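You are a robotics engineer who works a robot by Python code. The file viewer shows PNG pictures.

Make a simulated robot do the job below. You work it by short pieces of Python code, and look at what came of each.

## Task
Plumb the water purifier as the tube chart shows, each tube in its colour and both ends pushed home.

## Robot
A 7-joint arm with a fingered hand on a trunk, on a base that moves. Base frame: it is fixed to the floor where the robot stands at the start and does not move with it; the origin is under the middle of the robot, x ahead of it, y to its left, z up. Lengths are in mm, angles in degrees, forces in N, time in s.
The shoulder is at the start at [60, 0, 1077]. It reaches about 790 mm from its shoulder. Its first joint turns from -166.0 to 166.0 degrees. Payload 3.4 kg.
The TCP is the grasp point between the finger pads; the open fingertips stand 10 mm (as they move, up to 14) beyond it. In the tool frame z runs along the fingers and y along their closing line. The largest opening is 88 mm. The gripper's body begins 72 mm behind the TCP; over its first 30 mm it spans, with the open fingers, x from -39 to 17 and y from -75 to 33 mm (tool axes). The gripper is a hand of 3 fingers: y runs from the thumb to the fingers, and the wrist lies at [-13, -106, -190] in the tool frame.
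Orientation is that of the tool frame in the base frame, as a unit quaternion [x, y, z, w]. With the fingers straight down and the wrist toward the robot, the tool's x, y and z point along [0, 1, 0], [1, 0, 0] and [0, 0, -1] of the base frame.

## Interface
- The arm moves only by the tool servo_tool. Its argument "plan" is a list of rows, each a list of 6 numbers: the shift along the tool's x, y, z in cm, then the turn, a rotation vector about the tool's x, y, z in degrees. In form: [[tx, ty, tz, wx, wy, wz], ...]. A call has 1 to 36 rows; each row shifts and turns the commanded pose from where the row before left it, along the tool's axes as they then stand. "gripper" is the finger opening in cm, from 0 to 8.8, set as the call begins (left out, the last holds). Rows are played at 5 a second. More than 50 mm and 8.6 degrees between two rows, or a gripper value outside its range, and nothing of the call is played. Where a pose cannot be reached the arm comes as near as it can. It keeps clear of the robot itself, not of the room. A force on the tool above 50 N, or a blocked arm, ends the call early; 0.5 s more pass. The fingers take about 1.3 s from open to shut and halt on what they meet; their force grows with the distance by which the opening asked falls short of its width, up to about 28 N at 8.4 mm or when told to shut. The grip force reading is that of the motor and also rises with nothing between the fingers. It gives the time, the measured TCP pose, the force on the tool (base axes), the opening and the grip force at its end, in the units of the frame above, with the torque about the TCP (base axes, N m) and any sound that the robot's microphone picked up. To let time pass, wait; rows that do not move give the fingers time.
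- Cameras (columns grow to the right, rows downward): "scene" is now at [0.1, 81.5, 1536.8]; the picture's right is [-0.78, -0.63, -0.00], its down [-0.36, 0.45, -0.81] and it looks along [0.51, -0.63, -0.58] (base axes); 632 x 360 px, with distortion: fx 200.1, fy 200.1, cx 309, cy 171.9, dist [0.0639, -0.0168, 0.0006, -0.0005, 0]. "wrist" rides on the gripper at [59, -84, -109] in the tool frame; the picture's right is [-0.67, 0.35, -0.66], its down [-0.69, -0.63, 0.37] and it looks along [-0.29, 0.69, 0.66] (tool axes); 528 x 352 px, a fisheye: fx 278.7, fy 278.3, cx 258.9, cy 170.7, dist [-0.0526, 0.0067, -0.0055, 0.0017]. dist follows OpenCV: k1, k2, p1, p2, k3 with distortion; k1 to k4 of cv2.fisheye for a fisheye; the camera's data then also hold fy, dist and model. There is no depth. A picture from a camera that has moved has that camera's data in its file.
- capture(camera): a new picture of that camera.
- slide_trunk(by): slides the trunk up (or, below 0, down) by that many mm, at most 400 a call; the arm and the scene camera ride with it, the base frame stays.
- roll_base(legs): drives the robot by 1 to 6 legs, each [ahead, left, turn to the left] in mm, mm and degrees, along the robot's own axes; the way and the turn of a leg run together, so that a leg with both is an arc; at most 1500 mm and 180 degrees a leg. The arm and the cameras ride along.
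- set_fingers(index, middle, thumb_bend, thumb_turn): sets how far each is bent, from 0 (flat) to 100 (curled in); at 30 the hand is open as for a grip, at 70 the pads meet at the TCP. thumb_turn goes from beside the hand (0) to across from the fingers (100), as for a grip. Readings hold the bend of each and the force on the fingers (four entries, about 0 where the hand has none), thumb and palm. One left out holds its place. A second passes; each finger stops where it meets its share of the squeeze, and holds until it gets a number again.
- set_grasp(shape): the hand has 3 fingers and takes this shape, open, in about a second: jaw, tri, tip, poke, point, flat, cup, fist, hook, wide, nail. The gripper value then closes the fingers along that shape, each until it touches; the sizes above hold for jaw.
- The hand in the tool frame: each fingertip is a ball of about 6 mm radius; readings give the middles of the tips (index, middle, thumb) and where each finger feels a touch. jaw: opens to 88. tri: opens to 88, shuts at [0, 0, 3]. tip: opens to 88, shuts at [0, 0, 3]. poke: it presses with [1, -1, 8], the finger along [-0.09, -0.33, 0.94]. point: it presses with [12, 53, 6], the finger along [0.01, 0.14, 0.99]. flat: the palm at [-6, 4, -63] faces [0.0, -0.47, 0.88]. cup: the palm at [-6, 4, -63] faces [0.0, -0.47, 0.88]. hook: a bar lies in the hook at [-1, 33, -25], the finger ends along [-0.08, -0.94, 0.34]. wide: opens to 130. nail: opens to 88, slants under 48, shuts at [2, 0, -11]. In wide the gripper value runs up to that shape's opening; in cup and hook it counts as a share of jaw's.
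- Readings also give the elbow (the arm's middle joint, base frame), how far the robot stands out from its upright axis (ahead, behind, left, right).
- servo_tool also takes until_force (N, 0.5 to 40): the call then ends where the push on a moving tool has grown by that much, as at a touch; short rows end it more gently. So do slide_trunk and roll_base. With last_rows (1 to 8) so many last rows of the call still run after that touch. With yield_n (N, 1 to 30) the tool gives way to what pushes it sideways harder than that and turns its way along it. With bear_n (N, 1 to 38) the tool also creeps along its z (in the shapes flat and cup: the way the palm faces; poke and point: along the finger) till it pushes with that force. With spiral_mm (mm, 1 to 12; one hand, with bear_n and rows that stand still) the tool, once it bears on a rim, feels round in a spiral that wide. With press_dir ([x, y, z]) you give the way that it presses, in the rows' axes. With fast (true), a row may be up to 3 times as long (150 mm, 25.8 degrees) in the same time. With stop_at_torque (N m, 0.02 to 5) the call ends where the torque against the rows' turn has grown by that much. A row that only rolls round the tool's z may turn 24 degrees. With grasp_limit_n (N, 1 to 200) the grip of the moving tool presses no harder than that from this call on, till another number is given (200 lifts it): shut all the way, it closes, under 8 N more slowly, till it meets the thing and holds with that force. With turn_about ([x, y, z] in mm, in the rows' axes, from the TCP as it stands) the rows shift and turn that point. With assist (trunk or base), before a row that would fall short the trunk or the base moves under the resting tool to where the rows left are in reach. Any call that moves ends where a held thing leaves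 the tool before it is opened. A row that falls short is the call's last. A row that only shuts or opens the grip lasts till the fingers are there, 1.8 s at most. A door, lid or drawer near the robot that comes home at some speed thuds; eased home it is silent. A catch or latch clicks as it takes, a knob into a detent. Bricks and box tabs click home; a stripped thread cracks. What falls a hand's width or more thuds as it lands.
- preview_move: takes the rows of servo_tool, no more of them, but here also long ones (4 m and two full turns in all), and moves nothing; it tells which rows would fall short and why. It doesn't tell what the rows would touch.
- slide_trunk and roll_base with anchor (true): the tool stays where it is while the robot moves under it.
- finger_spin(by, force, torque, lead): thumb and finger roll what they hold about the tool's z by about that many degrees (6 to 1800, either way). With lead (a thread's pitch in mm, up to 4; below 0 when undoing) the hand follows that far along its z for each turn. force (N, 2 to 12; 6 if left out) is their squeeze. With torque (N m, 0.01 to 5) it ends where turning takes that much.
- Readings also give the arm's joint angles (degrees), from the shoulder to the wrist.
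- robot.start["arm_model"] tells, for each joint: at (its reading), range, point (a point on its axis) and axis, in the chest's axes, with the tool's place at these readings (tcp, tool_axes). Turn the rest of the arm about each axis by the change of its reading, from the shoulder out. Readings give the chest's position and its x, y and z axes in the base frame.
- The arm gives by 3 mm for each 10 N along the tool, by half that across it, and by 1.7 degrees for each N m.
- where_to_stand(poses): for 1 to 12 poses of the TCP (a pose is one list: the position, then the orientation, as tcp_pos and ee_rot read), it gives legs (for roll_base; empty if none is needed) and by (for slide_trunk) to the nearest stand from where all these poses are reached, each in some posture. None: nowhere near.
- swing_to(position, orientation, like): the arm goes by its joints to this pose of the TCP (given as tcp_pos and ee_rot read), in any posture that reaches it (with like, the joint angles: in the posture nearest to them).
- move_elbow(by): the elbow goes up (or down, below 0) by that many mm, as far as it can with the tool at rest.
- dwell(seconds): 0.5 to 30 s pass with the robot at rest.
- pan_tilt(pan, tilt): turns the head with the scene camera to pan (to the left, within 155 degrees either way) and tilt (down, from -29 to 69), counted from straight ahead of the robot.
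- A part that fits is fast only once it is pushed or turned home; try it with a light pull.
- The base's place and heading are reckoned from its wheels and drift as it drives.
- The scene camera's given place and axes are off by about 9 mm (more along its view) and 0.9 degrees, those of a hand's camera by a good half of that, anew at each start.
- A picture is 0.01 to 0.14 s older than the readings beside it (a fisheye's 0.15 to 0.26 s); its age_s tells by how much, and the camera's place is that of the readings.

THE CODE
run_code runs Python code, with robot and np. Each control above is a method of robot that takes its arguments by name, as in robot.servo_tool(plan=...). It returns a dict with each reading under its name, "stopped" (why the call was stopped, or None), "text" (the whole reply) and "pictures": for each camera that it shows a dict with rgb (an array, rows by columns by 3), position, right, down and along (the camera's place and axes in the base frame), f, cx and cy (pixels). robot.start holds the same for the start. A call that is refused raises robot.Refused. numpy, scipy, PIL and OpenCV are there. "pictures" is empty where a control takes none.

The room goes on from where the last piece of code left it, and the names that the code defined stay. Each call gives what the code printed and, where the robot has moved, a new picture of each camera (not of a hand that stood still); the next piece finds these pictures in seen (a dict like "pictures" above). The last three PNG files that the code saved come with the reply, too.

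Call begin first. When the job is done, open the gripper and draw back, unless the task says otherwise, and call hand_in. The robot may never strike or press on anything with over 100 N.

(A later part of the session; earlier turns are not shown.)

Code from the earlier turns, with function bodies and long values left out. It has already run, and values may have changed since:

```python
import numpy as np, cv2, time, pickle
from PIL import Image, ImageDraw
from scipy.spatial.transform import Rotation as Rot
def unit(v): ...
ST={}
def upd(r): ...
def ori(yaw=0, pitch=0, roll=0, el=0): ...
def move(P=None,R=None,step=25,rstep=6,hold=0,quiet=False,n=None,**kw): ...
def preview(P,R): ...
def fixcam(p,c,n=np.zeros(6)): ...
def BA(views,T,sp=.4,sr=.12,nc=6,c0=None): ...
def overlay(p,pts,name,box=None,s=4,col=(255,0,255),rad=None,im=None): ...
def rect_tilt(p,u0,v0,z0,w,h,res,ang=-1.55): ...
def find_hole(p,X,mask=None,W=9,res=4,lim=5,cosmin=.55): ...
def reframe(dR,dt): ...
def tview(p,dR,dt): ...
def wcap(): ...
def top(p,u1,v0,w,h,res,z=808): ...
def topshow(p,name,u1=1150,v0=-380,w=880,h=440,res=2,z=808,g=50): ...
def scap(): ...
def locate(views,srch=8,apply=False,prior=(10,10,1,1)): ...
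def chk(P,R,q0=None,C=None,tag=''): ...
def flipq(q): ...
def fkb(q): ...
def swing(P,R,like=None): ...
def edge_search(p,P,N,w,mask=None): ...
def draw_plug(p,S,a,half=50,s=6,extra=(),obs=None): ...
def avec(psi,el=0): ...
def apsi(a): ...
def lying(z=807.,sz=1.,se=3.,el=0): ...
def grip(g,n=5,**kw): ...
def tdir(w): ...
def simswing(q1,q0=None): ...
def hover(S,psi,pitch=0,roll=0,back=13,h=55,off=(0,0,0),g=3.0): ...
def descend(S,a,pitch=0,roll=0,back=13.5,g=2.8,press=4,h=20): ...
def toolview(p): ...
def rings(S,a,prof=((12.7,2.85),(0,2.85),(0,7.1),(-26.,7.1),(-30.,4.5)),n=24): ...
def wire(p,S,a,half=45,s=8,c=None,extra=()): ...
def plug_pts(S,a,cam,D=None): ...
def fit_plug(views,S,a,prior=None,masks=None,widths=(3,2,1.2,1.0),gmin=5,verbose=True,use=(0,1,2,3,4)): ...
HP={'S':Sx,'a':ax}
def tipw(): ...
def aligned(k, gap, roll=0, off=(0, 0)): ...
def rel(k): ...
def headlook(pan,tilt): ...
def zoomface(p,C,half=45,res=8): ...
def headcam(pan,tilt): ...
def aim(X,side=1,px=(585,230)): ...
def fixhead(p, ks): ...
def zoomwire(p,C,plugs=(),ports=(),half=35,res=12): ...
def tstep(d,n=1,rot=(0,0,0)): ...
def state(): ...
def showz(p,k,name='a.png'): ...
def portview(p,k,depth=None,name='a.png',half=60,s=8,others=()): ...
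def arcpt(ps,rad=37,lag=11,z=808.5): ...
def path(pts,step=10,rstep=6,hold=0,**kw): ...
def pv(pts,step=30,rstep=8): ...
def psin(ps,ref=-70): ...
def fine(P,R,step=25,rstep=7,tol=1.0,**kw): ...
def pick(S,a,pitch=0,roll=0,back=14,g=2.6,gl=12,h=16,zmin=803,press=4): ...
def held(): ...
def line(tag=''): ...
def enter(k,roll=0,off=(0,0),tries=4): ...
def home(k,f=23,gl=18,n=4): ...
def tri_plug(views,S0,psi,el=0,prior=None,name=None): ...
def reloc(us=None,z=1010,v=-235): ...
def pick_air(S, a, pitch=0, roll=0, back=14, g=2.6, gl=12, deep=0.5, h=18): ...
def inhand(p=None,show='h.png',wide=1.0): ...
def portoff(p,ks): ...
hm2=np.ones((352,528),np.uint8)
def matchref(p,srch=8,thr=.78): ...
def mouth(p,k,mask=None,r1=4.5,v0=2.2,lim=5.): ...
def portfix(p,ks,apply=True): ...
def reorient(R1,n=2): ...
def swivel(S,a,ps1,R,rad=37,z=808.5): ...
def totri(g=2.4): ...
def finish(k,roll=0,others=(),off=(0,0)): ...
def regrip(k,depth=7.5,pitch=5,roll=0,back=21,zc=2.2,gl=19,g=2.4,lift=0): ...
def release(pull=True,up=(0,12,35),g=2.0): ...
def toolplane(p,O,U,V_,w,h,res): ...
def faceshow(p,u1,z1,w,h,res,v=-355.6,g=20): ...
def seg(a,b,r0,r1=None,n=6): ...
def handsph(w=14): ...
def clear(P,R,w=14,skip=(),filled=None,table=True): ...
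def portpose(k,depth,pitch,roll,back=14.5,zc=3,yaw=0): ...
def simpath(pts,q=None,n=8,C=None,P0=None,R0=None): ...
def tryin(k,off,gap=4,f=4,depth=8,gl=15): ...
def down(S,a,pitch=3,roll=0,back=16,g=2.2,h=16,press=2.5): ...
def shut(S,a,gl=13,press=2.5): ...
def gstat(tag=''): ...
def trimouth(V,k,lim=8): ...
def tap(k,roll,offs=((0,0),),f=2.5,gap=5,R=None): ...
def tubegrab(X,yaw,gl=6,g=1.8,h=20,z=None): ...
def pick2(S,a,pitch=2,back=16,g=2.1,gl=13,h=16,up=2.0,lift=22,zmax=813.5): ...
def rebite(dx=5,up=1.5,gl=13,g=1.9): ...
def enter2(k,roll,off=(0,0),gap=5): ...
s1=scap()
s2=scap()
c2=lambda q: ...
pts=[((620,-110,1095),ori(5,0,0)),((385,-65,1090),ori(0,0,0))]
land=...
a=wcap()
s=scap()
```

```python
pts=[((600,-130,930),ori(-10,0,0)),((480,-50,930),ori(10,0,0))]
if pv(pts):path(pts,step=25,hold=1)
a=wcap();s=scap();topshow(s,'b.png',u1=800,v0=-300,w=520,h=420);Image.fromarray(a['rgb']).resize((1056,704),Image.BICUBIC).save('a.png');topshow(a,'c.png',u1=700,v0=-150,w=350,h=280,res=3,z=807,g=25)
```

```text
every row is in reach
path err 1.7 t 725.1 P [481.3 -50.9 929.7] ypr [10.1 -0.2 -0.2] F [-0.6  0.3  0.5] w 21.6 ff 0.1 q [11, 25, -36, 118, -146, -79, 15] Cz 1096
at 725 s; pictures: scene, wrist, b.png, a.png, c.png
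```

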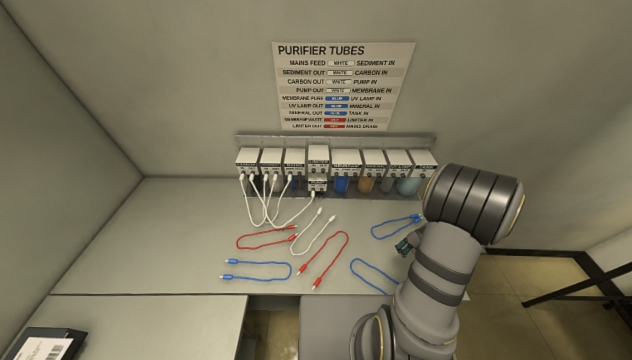

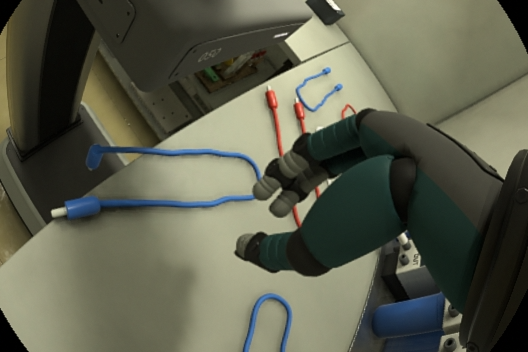

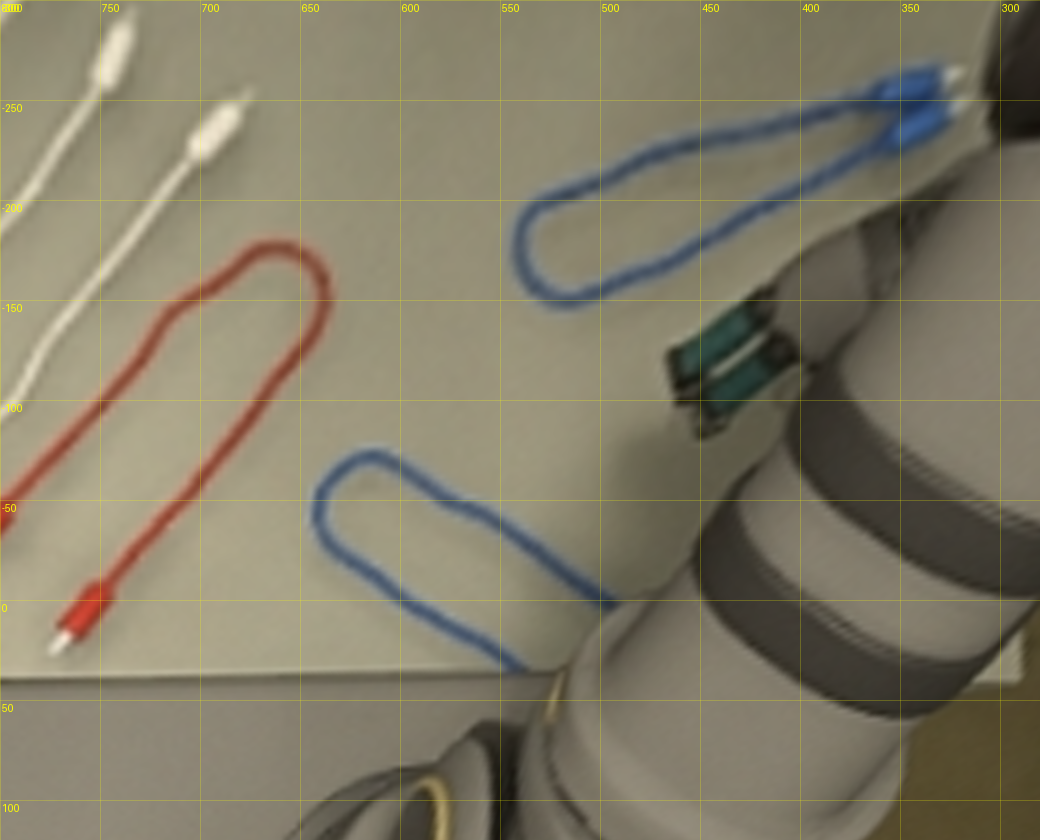

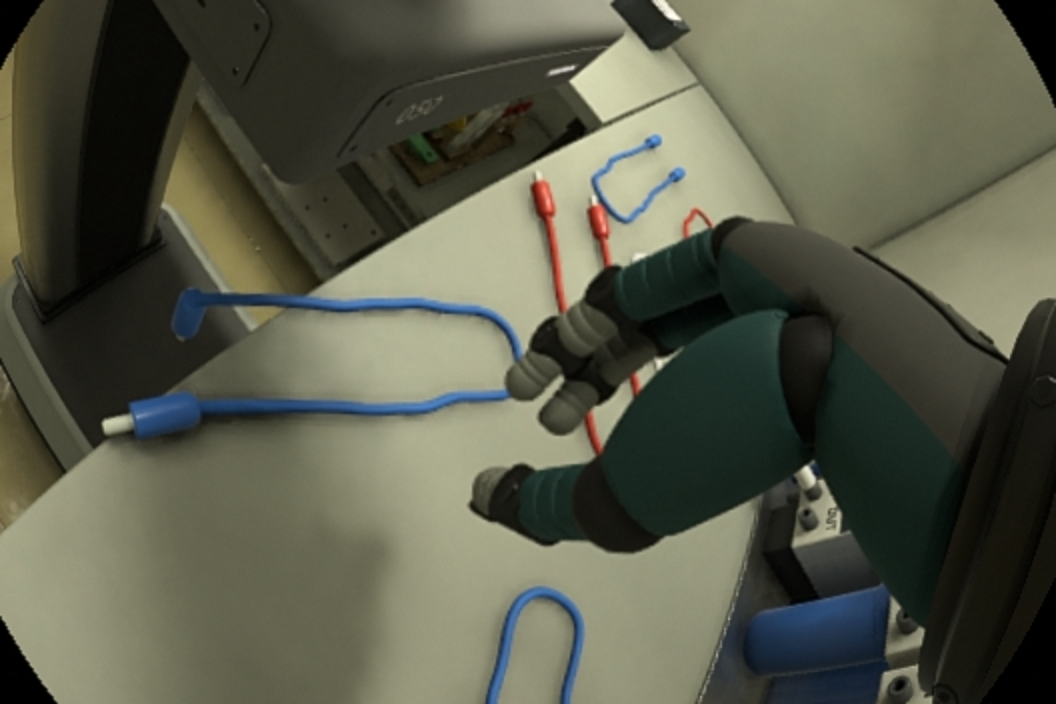

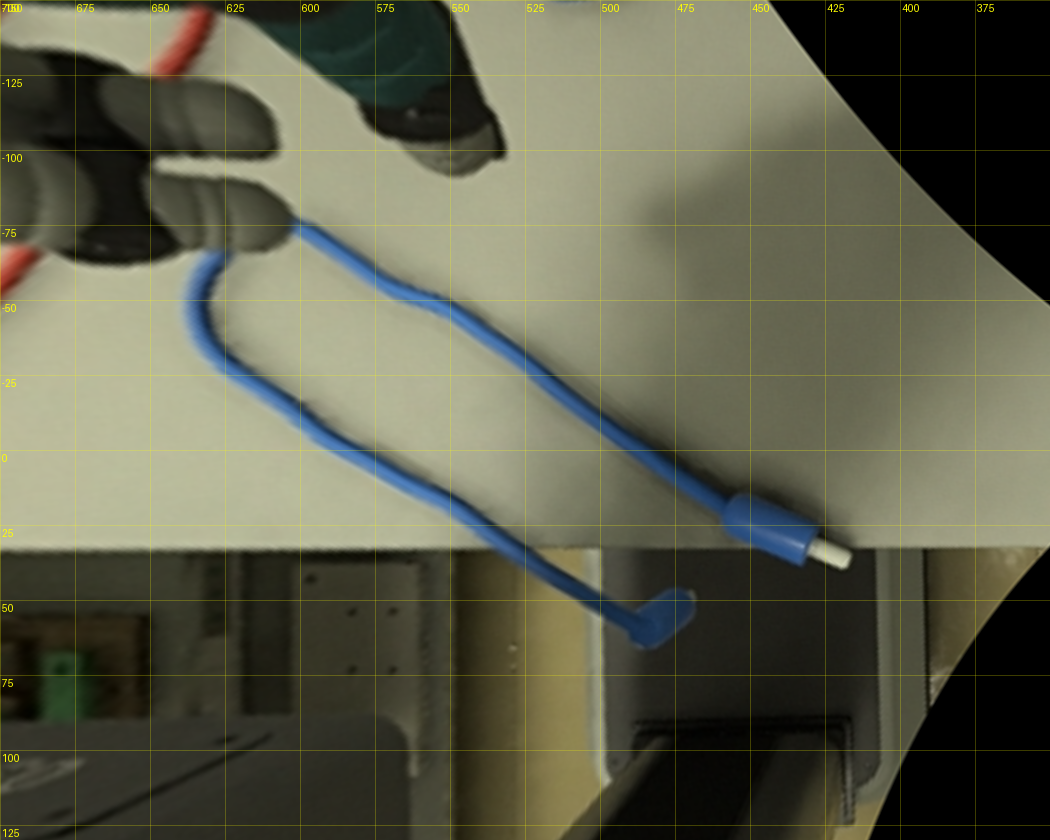

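```python
path([((620,-72,870),ori(-37,0,0))],step=22,hold=1);a=wcap()
topshow(a,'c.png',u1=700,v0=-130,w=160,h=160,res=4,z=804,g=20)
def colormask(im,c):
    im=im.astype(np.float32);R_,G_,B_=im[...,0],im[...,1],im[...,2]
    return (B_>R_*1.35+8)&(B_>G_*1.1) if c=='b' else (R_>G_*1.6+8)&(R_>B_*1.6)
def apex(p,X,dirv,c,z=804,W=30,res=3):
    # outermost point of a tube's bend near X along dirv
    im=top(p,X[0]+W,X[1]-W,2*W,2*W,res,z);m=colormask(im,c);yy,xx=np.nonzero(m);Q=np.c_[X[0]+W-xx/res,X[1]-W+yy/res]
    d=unit(np.array(dirv,float));t=Q@d;s_=t>np.percentile(t,99)-6;return Q[s_].mean(0)
X=apex(a,(627,-66),(.82,-.57),'b');print(X)
tubegrab(X,-36,gl=8,g=1.8)
P0=ST['P'].copy()
path([(P0+[6,-6,16],None)],step=5,hold=1);gstat();w1=wcap();Image.fromarray(w1['rgb']).resize((1056,704),Image.BICUBIC).save('a.png')
```

```text
path err 15.1 t 727.0 P [606.2 -71.7 876.2] ypr [-32.5  -0.2   0.2] F [0.9 0.4 1.2] w 21.6 ff 0.1 q [0, 14, -29, 147, -106, -46, 31] Cz 1096  ['out of reach, approached as far as the arm can: row 8 (row 8: joint 4 at its end (1 is at the shoulder); short by 15.0 mm and 5.0 degrees)']
[633.16 -64.46]
err 45.7 3.2 t 727.7 P [609.1 -71.9 868.1] ypr [-32.8  -0.4  -0.3] F [-0.5  0.6  0.5] w 20.0 ff 0.0 q [0, 17, -28, 147, -102, -46, 28] Cz 1096  ['out of reach, approached as far as the arm can: row 1 (row 1: joint 4 at its end (1 is at the shoulder); short by 10.0 mm and 1.0 degrees)']
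err 39.7 2.7 t 728.3 P [612.8 -72.9 863. ] ypr [-33.3  -0.4  -0.3] F [ 0.2  0.3 -1.1] w 20.1 ff 0.1 q [0, 18, -27, 147, -100, -46, 27] Cz 1096  ['out of reach, approached as far as the arm can: row 1 (row 1: joint 4 at its end (1 is at the shoulder); short by 17.0 mm and 1.0 degrees)']
down t 731.3 P [620.3 -71.  838.2] ypr [-34.3  -0.7  -0.1] F [ 0.5  0.4 -0.1] w 20.1 ff 0.0 q [1, 24, -24, 147, -91, -45, 19] Cz 1096  
shut t 732.9 P [620.4 -71.2 838.1] ypr [-34.3  -0.7  -0.1] F [-0.2 -0.7  0.7] w 0.1 ff 7.8 q [1, 24, -24, 147, -91, -45, 19] Cz 1096  
 w 0.1 tips [[7.2, 2.5, 3.7], [-8.6, 0.4, 2.1], [0.4, -4.1, 1.9]] dz [] ff [0.1, 0.0] 0.0
path err 0.9 t 734.3 P [626.6 -77.9 853.6] ypr [-34.3  -0.7  -0.1] F [ 0.7 -0.8  0.1] w 0.1 ff 7.9 q [-1, 20, -24, 147, -95, -44, 26] Cz 1096  
 w 0.1 tips [[7.2, 2.5, 3.7], [-8.6, 0.4, 2.1], [0.4, -4.1, 1.9]] dz [] ff [0.0, 0.0] 0.1
at 734 s; pictures: scene, wrist, c.png, a.png
```

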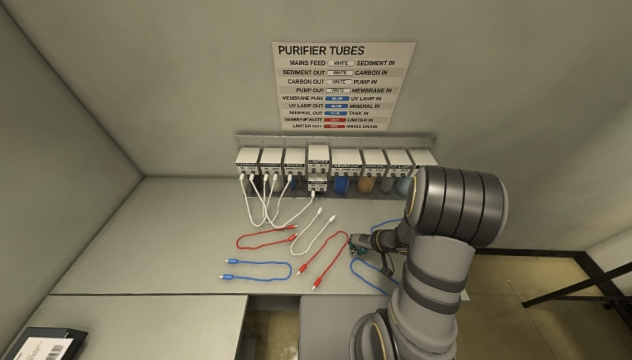

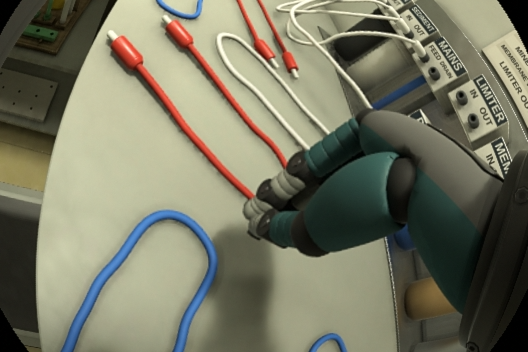

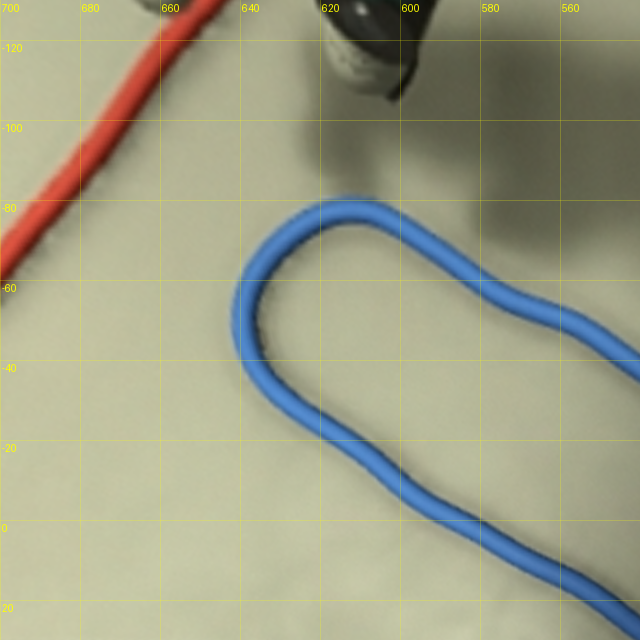

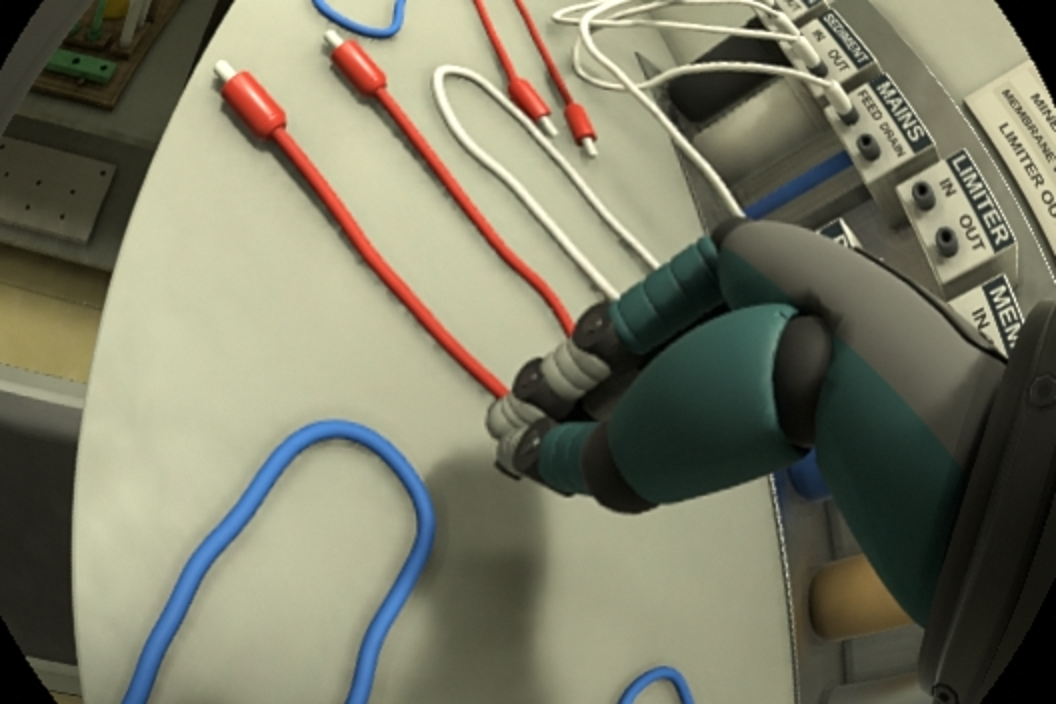

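```python
upd(robot.servo_tool(plan=[[0]*6]*2,gripper=1.8))
pts=[((640,-190,900),ori(-40,0,-5)),((640,-235,910),ori(-90,0,-15)),((640,-190,890),ori(-140,0,-10)),((635,-110,870),ori(-185,0,0)),((630,-66,850),ori(-216,0,0))]
rest=[((633,-64,810),ori(-216,0,0)),((600,-70,950),ori(-205,0,0)),((520,-80,1070),ori(-190,0,0)),((370,-85,1065),ori(-180,0,0)),((500,-85,970),ori(-180,0,0)),((590,-85,820),ori(-180,0,0))]
simpath(pts+rest);pv(pts);pv(pts+rest)
```

```text
[ 640. -190.  900.] q [ -5  22 -22 129 -97 -45  47] maxstep 4 err 2.4 elbow [ 617.   54. 1327.] wrist [ 538. -121. 1080.]
[ 640. -235.  910.] q [-25  18 -24 140  -4 -28  11] maxstep 14 err 0.1 elbow [ 653.   75. 1334.] wrist [ 627.  -84. 1066.]
[ 640. -190.  890.] q [-57  27 -35 132 112 -33 -41] maxstep 16 err 0.1 elbow [ 729.   87. 1315.] wrist [ 737.  -92. 1059.]
[ 635. -110.  870.] q [-47  27 -26 128 153 -50 -40] maxstep 7 err 0.0 elbow [ 716.   73. 1315.] wrist [ 742. -107. 1060.]
[630. -66. 850.] q [-26  29  -8 126 161 -58 -20] maxstep 4 err 0.2 elbow [ 685.   39. 1307.] wrist [ 723. -118. 1040.]
[633. -64. 810.] q [-26  37  -8 124 161 -52 -17] maxstep 1 err 0.0 elbow [ 699.   14. 1283.] wrist [ 726. -116. 1000.]
[600. -70. 950.] q [-26   7 -11 132 153 -70 -33] maxstep 4 err 0.0 elbow [ 641.  119. 1351.] wrist [ 701. -103. 1140.]
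[ 520.  -80. 1070.] q [-20 -15 -17 129 139 -80 -62] maxstep 4 err 0.0 elbow [ 594.  210. 1356.] wrist [ 626.  -86. 1260.]
[ 370.  -85. 1065.] q [-10 -11 -38 124 131 -57 -91] maxstep 4 err 0.0 elbow [ 591.  199. 1357.] wrist [ 476.  -72. 1255.]
[500. -85. 970.] q [-19  -5 -23 141 130 -55 -58] maxstep 4 err 0.0 elbow [ 607.  169. 1359.] wrist [ 606.  -72. 1160.]
[590. -85. 820.] q [-30  31 -13 137 130 -38 -24] maxstep 5 err 0.0 elbow [ 694.   37. 1303.] wrist [ 696.  -72. 1010.]
every row is in reach
every row is in reach
at 736 s; pictures: scene, wrist
```

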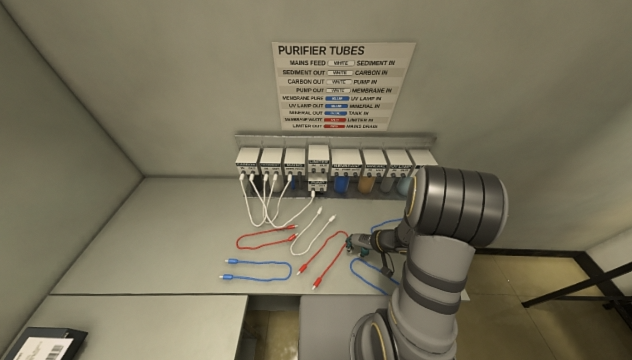

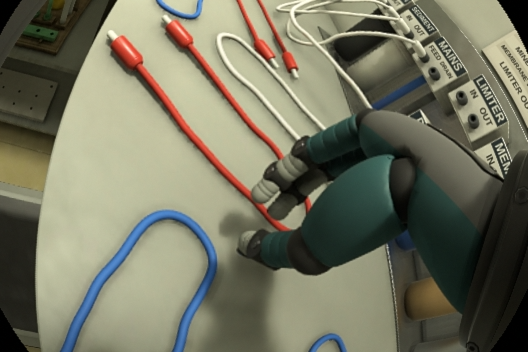

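```python
r=path(pts,step=22,hold=1)
if np.linalg.norm(ST['P']-pts[-1][0])<6:
    a=wcap();X=apex(a,(633,-64),(.82,-.57),'b');print(X)
    tubegrab(X,-216,gl=8,g=1.8)
    P0=ST['P'].copy()
    path([(P0+[6,-6,16],None)],step=5,hold=1);gstat()
```

```text
path err 2.4 t 744.5 P [628.8 -64.9 851.8] ypr [143.8   0.1   0. ] F [-0.6 -0.6  0.9] w 16.7 ff 0.1 q [-25, 28, -7, 127, 160, -58, -19] Cz 1095  
[632.01 -62.54]
down t 749.4 P [630.5 -60.8 810.4] ypr [144.  -0.   0.] F [-0.1 -0.   0.8] w 17.9 ff 0.0 q [-12, 37, 6, 125, 151, -54, -9] Cz 1098  
shut t 750.4 P [630.2 -60.1 811.7] ypr [144.    0.1   0. ] F [-2.6  2.   5.1] w 0.0 ff 2.3 q [-12, 37, 6, 125, 151, -54, -9] Cz 1098  
 w 0.0 tips [[7.8, 2.3, 4.4], [-6.7, 5.3, 4.6], [0.3, -9.4, 4.9]] dz [None, np.float64(7.4), None] ff [0.0, 1.2] 0.0
path err 2.8 t 752.3 P [637.4 -67.6 825.6] ypr [144.   -0.    0.1] F [-0.2 -0.2  0.5] w 0.0 ff 8.3 q [-12, 35, 7, 124, 152, -57, -10] Cz 1098  
 w 0.0 tips [[6.6, -3.1, 1.2], [-6.3, 3.7, 3.6], [1.1, -7.1, 3.4]] dz [] ff [0.0, 0.0] 0.0
at 752 s; pictures: scene, wrist
```

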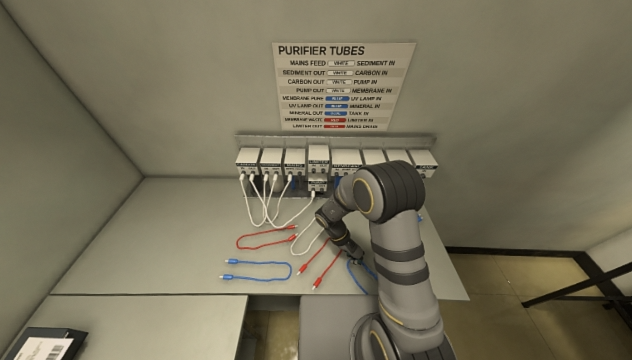

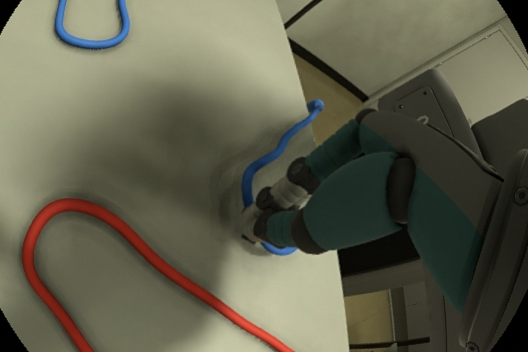

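```python
w1=wcap()
path([(ST['P']+[4,-6,18],None)],step=5,hold=1);gstat();w2=wcap()
c3=lambda q:np.array(Image.fromarray(q['rgb']).crop((180,80,380,280)).resize((800,800),Image.BICUBIC))
Image.fromarray(np.hstack([c3(w1),c3(w2)])).save('a.png')
```

```text
path err 0.8 t 755.8 P [642.  -73.6 844.2] ypr [144.   -0.    0.1] F [ 0.1  1.4 -0.5] w 0.0 ff 8.1 q [-12, 32, 8, 123, 153, -61, -12] Cz 1098  
 w 0.0 tips [[6.6, -3.1, 1.2], [-6.3, 3.7, 3.6], [1.1, -7.1, 3.4]] dz [] ff [0.0, 0.0] 0.1
at 756 s; pictures: scene, wrist, a.png
```

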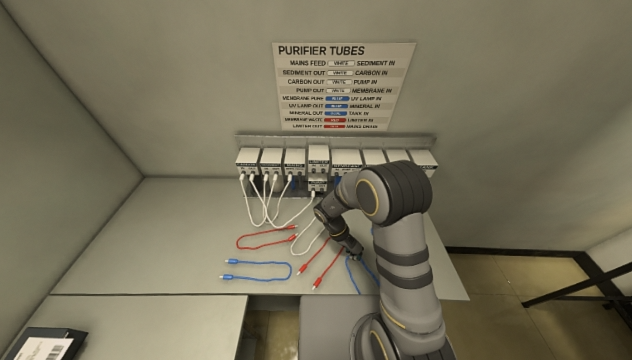

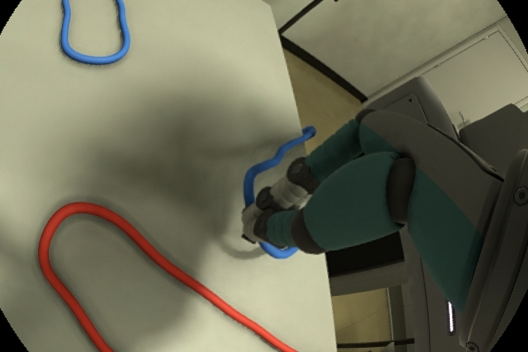

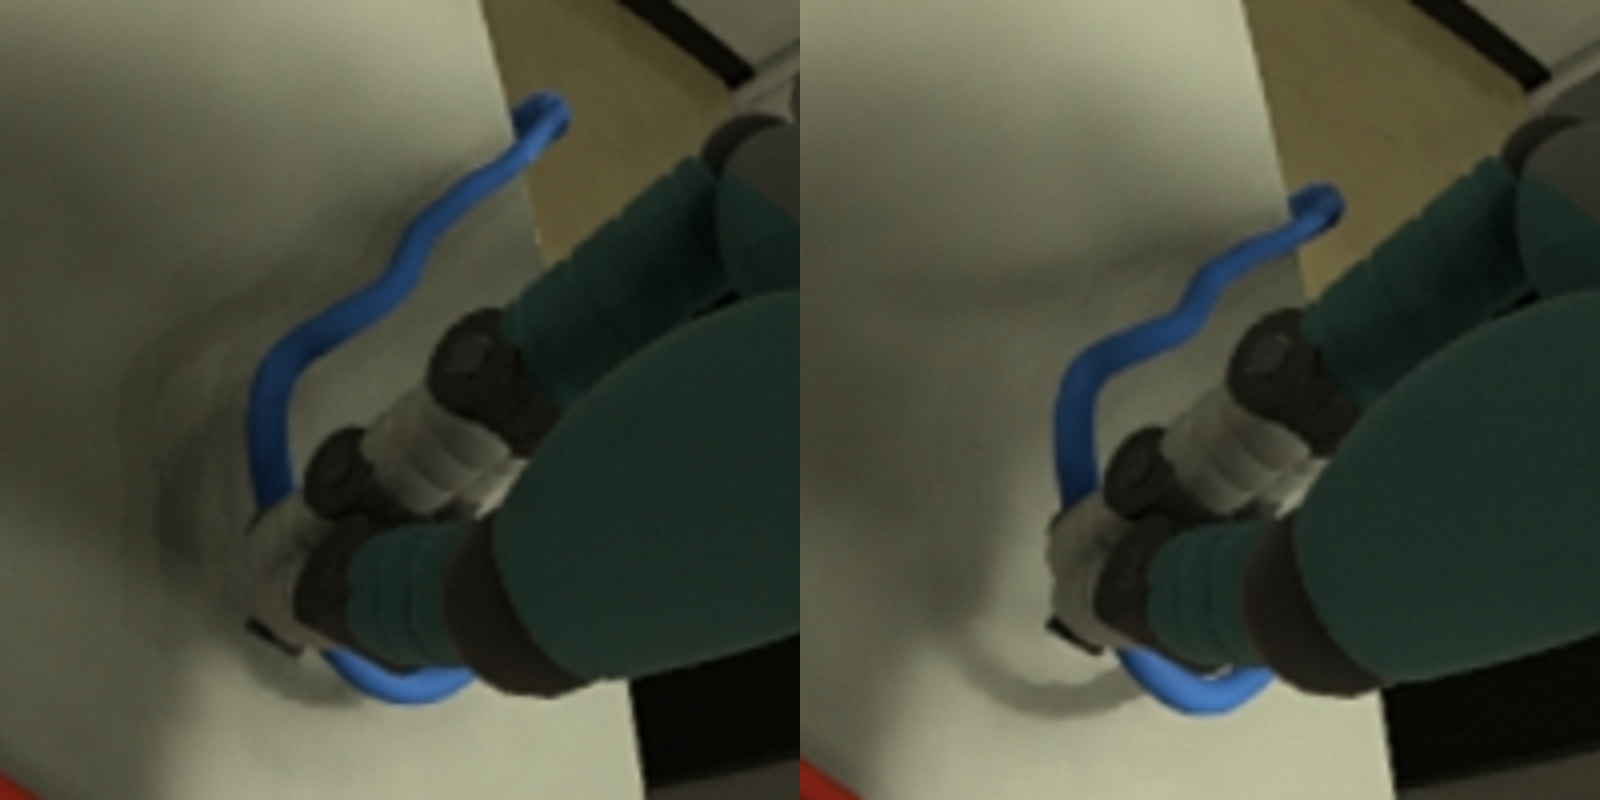

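```python
path([((640,-110,852),ori(-220,0,0))],step=5,hold=1);gstat();w1=wcap()
path([((630,-160,858),ori(-220,0,0))],step=6,hold=1);gstat();w2=wcap()
c3=lambda q:np.array(Image.fromarray(q['rgb']).crop((150,40,420,310)).resize((810,810),Image.BICUBIC))
Image.fromarray(np.hstack([c3(w1),c3(w2)])).save('a.png')
```

```text
path err 1.1 t 757.9 P [ 640.2 -109.7  851. ] ypr [140.3  -0.   -0.3] F [-0.2  0.5 -0.4] w 0.0 ff 8.0 q [-10, 36, 8, 114, 155, -66, -14] Cz 1098  
 w 0.0 tips [[6.6, -3.1, 1.2], [-6.3, 3.7, 3.6], [1.1, -7.1, 3.4]] dz [] ff [0.0, 0.0] 0.0
path err 0.5 t 760.3 P [ 630.2 -159.6  858. ] ypr [139.7  -0.   -0.3] F [ 0.3 -0.1 -1.3] w 0.0 ff 8.2 q [-4, 41, 11, 102, 152, -73, -17] Cz 1098  
 w 0.0 tips [[6.6, -3.1, 1.2], [-6.3, 3.7, 3.6], [1.1, -7.1, 3.4]] dz [] ff [0.0, 0.1] 0.1
at 760 s; pictures: scene, wrist, a.png
```

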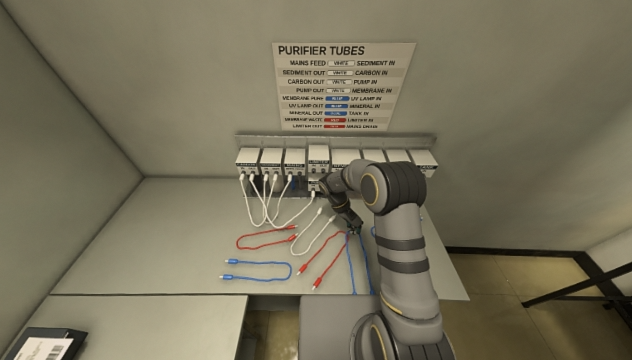

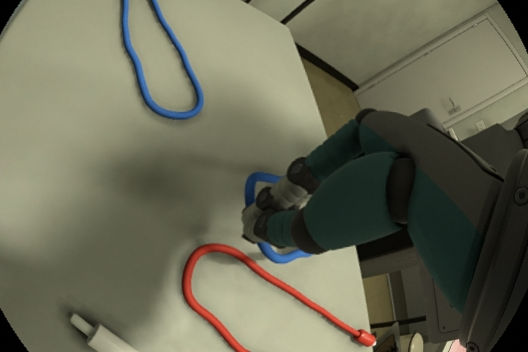

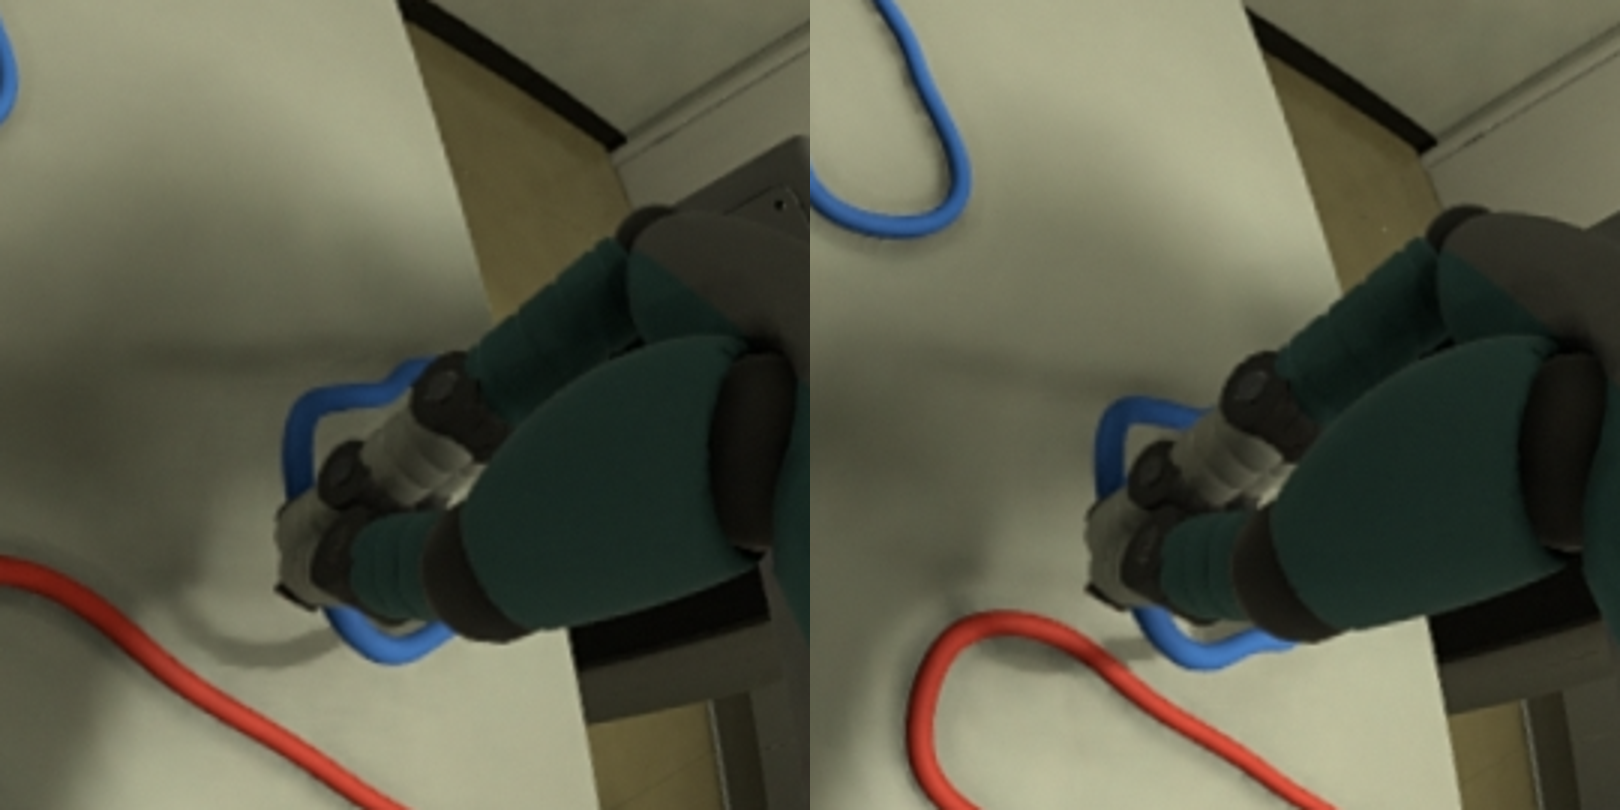

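```python
path([((615,-205,858),ori(-235,0,0)),((598,-252,850),ori(-240,0,0))],step=5,hold=1);gstat();s1=scap()
topshow(s1,'a.png',u1=900,v0=-350,w=600,h=450)
```

```text
path err 12.3 t 765.1 P [ 604.7 -242.8  845.4] ypr [122.7  -4.9   5.6] F [0.6 6.2 2.9] w 0.0 ff 8.6 q [9, 56, 22, 78, 146, -81, -6] Cz 1099 stopped in row 22: the force on the tool passed its limit at 62 N (the readings are from after the stop); the commanded pose is now the measured one ['stopped in row 22: the force on the tool passed its limit at 62 N (the readings are from after the stop); the commanded pose is now the measured one']
 w 0.0 tips [[6.6, -3.1, 1.2], [-6.1, 4.5, 4.6], [1.1, -7.1, 3.4]] dz [] ff [0.1, 0.0] 0.1
at 765 s; hardest force stop 62 N; pictures: scene, wrist, a.png
```

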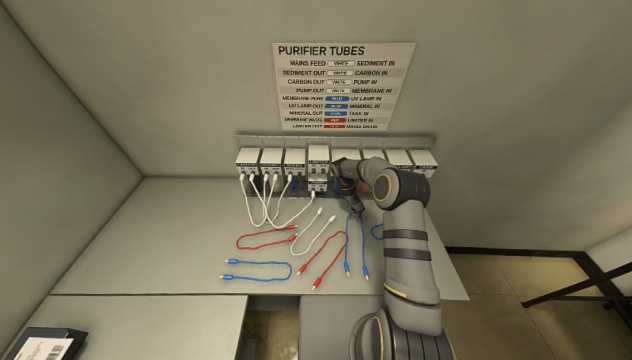

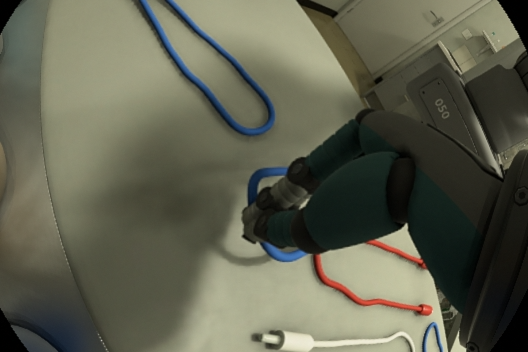

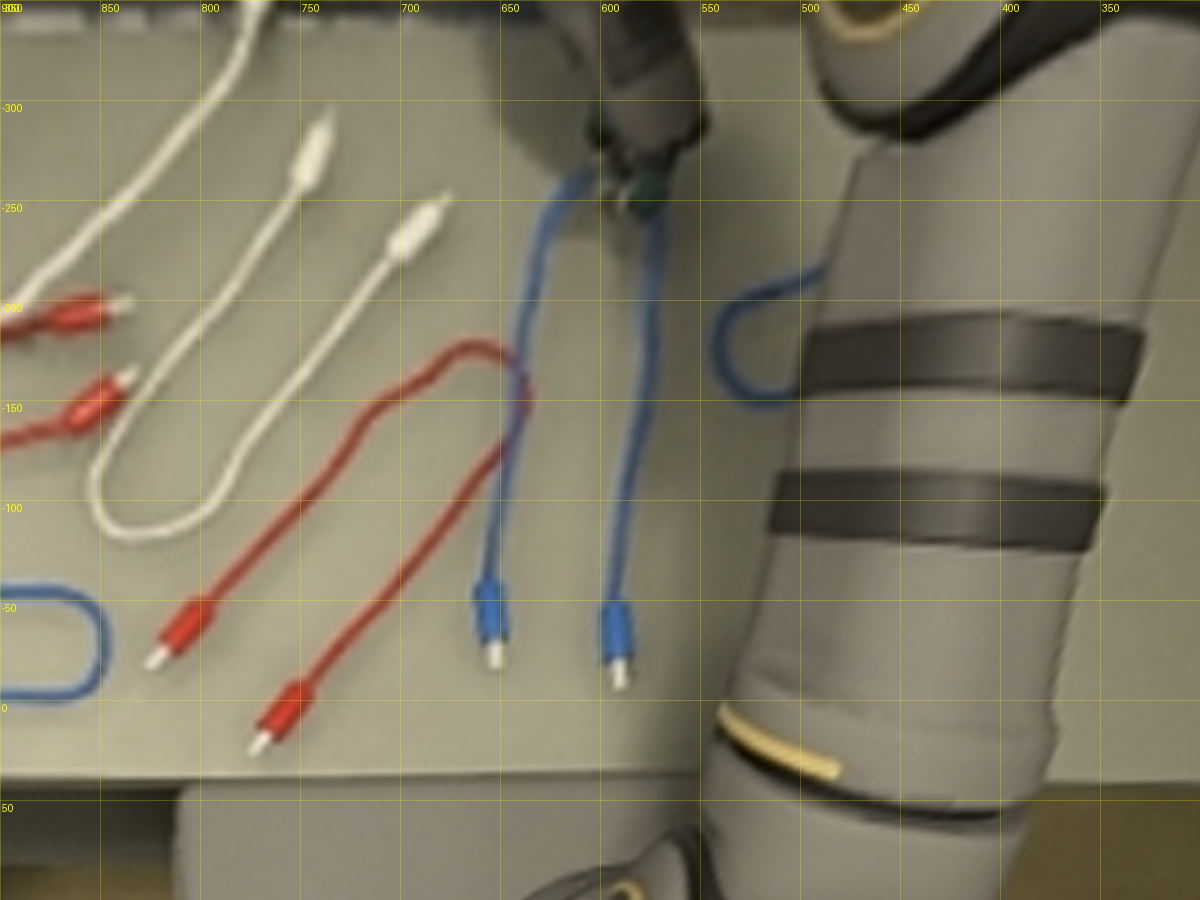

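```python
print(clear(np.array([598,-252,850.]),ori(-240,0,0)),clear(ST['P'],ST['R']))
_path=path
def pathclear(pts,P0=None,R0=None,skip=(),w=None):
    P0=ST['P'] if P0 is None else P0;R0=ST['R'] if R0 is None else R0;worst=(99,);w=max(ST['r']['gripper_width'],10) if w is None else w
    for P1,R1 in pts:
        P1=np.array(P1,float);R1=R0 if R1 is None else R1;rv=Rot.from_matrix(R0.T@R1).as_rotvec();n=int(max(np.linalg.norm(P1-P0)/12,np.degrees(np.linalg.norm(rv))/4))+1
        for s_ in np.linspace(0,1,n+1)[1:]:
            P=P0+(P1-P0)*s_;R=R0@Rot.from_rotvec(rv*s_).as_matrix();c=clear(P,R,w=w,skip=skip,table=False)[0]
            Ss,T=handsph(w);X_=Ss[:,:3]@R.T+P;m=np.isin(T,['palm','wrist','j6','cam']);t=(X_[m,2]-Ss[m,3]).min()-800
            c=min(c,(round(t,1),'table','body'),(round((X_[:,1]-Ss[:,3]).min()+440,1),'wall',''))
            if c[0]<worst[0]:worst=c+(P.round().tolist(),)
        P0,R0=P1,R1
    return worst
def path(pts,minc=8,skip=(),**kw):
    c=pathclear(pts,skip=skip)
    if c[0]<minc:raise RuntimeError('too close %s'%(c,))
    print('clr',c[:3],end=' ');return _path(pts,**kw)
_path([(ST['P']+[0,14,0],None)],step=4,hold=1,until_force=8)
path([((598,-222,835),ori(-215,0,0))],step=6,rstep=4,hold=1,minc=5);gstat()
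print(clear(np.array([590,-225,812.]),ori(-215,0,0)))
s1=scap();topshow(s1,'a.png',u1=900,v0=-350,w=600,h=450)
```

```text
[(-26.0, 'head583', 'cam'), (-17.6, 'WASTE', 'cam'), (-5.1, 'head489', 'cam')] [(-17.2, 'WASTE', 'cam'), (-9.3, 'head583', 'cam'), (8.0, 'PURE', 'cam')]
path err 1.9 t 768.4 P [ 603.8 -227.7  846.7] ypr [122.3  -3.5   4. ] F [ 0.9 -0.7 -0.9] w 0.0 ff 8.0 q [10, 55, 22, 81, 147, -81, -6] Cz 1099  
Traceback (most recent call last):
  File "code150", line 19, in <module>
    path([((598,-222,835),ori(-215,0,0))],step=6,rstep=4,hold=1,minc=5);gstat()
    ~~~~^^^^^^^^^^^^^^^^^^^^^^^^^^^^^^^^^^^^^^^^^^^^^^^^^^^^^^^^^^^^^^^
  File "code150", line 16, in path
    if c[0]<minc:raise RuntimeError('too close %s'%(c,))
                 ^^^^^^^^^^^^^^^^^^^^^^^^^^^^^^^^^^^^^^^
RuntimeError: too close (-16.8, 'WASTE', 'cam', [602.0, -226.0, 843.0])
at 769 s; pictures: scene, wrist
```

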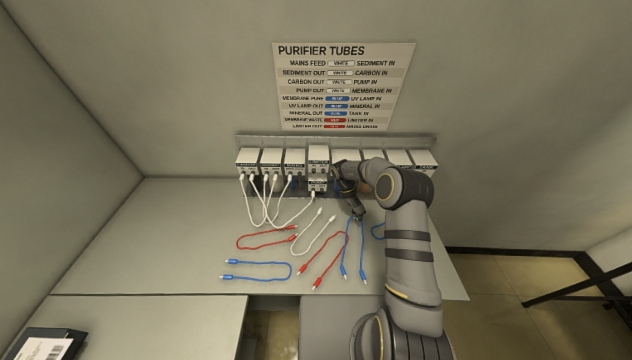

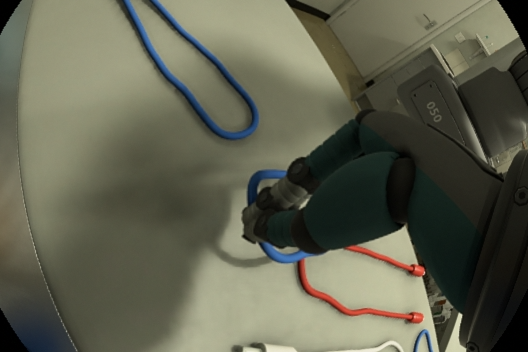

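```python
Rx=lambda d:Rot.from_euler('x',d,degrees=True).as_matrix()
R1=Rx(-20)@ori(-238,0,0);P0=ST['P'].copy()
print(clear(P0,ST['R']),clear(P0,R1),clear(np.array([592,-240,816.]),R1))
print((R1@np.array([63,-93,-118.])).round(),(ST['R']@np.array([63,-93,-118.])).round())
pts=[(P0,R1),((592,-240,816),R1)]
if pv(pts):
    _path(pts[:1],rstep=3,until_force=8,hold=1)
    path(pts[1:],step=5,hold=1,until_force=4,minc=3)
    r=upd(robot.servo_tool(plan=[[0]*6]*2,gripper=2.1))
    path([(ST['P']+[0,14,30],None),((610,-150,890),ori(-200,0,0))],step=12,hold=1,minc=3)
s1=scap();topshow(s1,'a.png',u1=900,v0=-350,w=600,h=450)
```

```text
[(-14.3, 'WASTE', 'cam'), (0.8, 'head583', 'cam'), (10.2, 'PURE', 'cam')] [(27.6, 'WASTE', 'cam'), (33.2, 'table', 'finger'), (36.8, 'head583', 'cam')] [(2.5, 'table', 'finger'), (8.6, 'WASTE', 'cam'), (20.2, 'MIN_IN', 'cam')]
[ -4. -65. 149.] [  -2. -101.  128.]
every row is in reach
path err 2.0 t 770.3 P [ 603.  -226.3  845.5] ypr [123.7 -10.9  17. ] F [-0.1  0.8  0.2] w 0.0 ff 7.5 q [12, 44, 22, 99, 143, -61, 3] Cz 1099  
clr (8.6, 'WASTE', 'cam') path err 0.6 t 772.3 P [ 591.4 -239.8  816.1] ypr [123.7 -11.2  16.6] F [-0.4 -1.  -0.1] w 0.0 ff 7.9 q [12, 50, 20, 94, 141, -60, 3] Cz 1099  
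clr (15.0, 'WASTE', 'cam') path err 1.3 t 776.9 P [ 609.7 -151.2  890.1] ypr [159.6   0.2   0.1] F [0.1 0.1 1. ] w 21.0 ff 0.1 q [12, 32, 29, 114, 134, -72, -23] Cz 1099
at 777 s; pictures: scene, wrist, a.png
```

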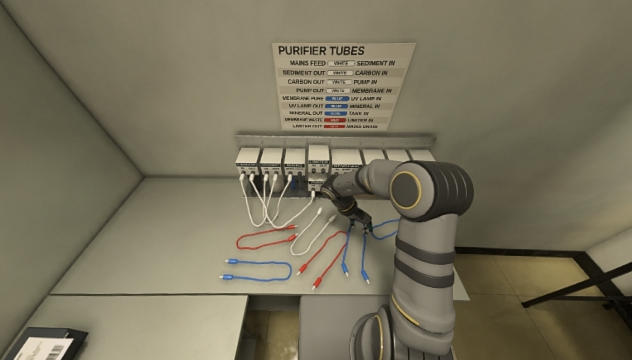

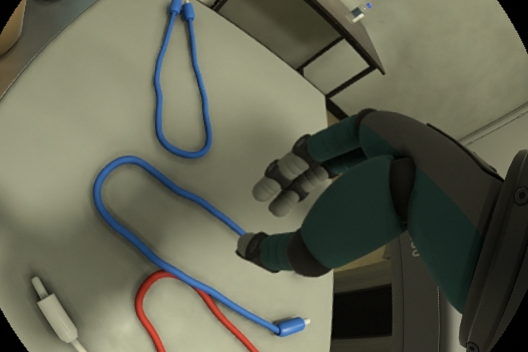

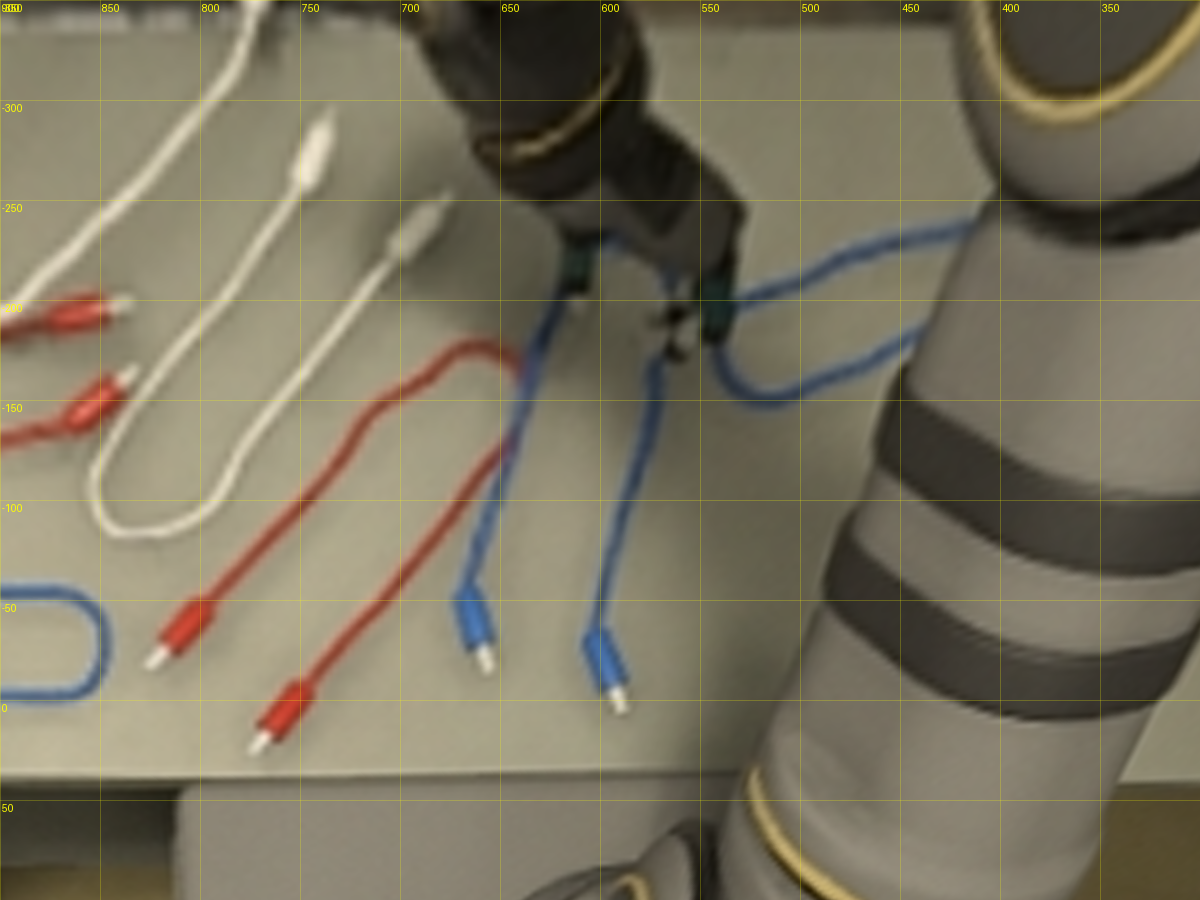

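```python
pts=[((640,-180,900),ori(-145,0,-10)),((650,-235,930),ori(-90,0,-18)),((650,-235,1010),ori(-45,0,-20))]
simpath(pts)
if pv(pts):
    path(pts,step=25,hold=1)
    L=reloc([((650,-235,1010),(-45,0,-20)),((720,-235,1000),(-35,0,-20))])
    path([((728,-272,868),ori(-24,0,0))],step=20,hold=2,minc=4)
    a=wcap();S,av=fit_plug([a],[738,-287,807],avec(-22),prior=lying(sz=.3,se=2),masks=[hm2],use=(0,1,2,3),widths=(2,1.2,1.0))
    Image.fromarray(draw_plug(a,S,av)).save('a.png')
    print(clear(S-av*19+[0,0,4],ori(apsi(av)[0],4,0),w=21))
HP['S']=np.array([-15.5,-2,3.5]);HP['a']=unit(np.array([-1,0,.06]))
for ro in (-48,-53,-57):print(ro,clear(*aligned('PUMP_OUT',-14,ro),skip=['PUMP_OUT']))
```

```text
[ 640. -180.  900.] q [  5  24  30 131  98 -58 -35] maxstep 5 err 0.0 elbow [ 625.   44. 1323.] wrist [ 745.  -91. 1069.]
[ 650. -235.  930.] q [ 22  15  26 141  14 -31 -15] maxstep 15 err 0.1 elbow [ 595.   85. 1343.] wrist [ 637.  -76. 1078.]
[ 650. -235. 1010.] q [  54   12   38  125 -103  -42   58] maxstep 19 err 0.1 elbow [ 563.  113. 1347.] wrist [ 525. -128. 1152.]
every row is in reach
clr (70.5, 'PURE', 'finger') path err 2.1 t 783.0 P [ 650.6 -233.1 1010.7] ypr [-44.9   0.1 -19.8] F [0.1 0.5 0.6] w 21.0 ff 0.1 q [50, 11, 34, 126, -102, -43, 58] Cz 1099  
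locate [126, 82] z [ 0.45 -0.31 -0.09 -0.02] sd [0.65 0.38 0.18 0.08] at tcp [ 0.3  -0.32 -0.09] med 0.15
C [ 614.26  241.38 1098.46]
clr (23.2, 'PUMP_IN', 'finger') path err 1.5 t 786.5 P [ 728.3 -272.8  869.3] ypr [-23.9  -0.    0. ] F [-0.3  0.2 -0.2] w 21.0 ff 0.0 q [16, 42, 19, 99, -138, -32, 78] Cz 1098  
fit S [ 739.17 -285.3   806.91] a [-0.42, -0.907, 0.033] psi,el [-24.8   1.9] n [[20, 10, 6, 3, 0]] rms 0.61
[(0.3, 'table', 'thumb'), (12.1, 'PUMP_IN', 'finger'), (47.6, 'PUMP_OUT', 'palm')]
-48 [(-4.5, 'head489', 'j6'), (-2.7, 'MIN_OUT', 'j6'), (2.0, 'MIN_IN', 'j6')]
-53 [(2.8, 'can529', 'j6'), (10.6, 'head489', 'j6'), (13.3, 'head714', 'finger')]
-57 [(3.0, 'can529', 'j6'), (13.8, 'head714', 'finger'), (14.1, 'can642', 'wrist')]
at 787 s; pictures: scene, wrist, a.png
```

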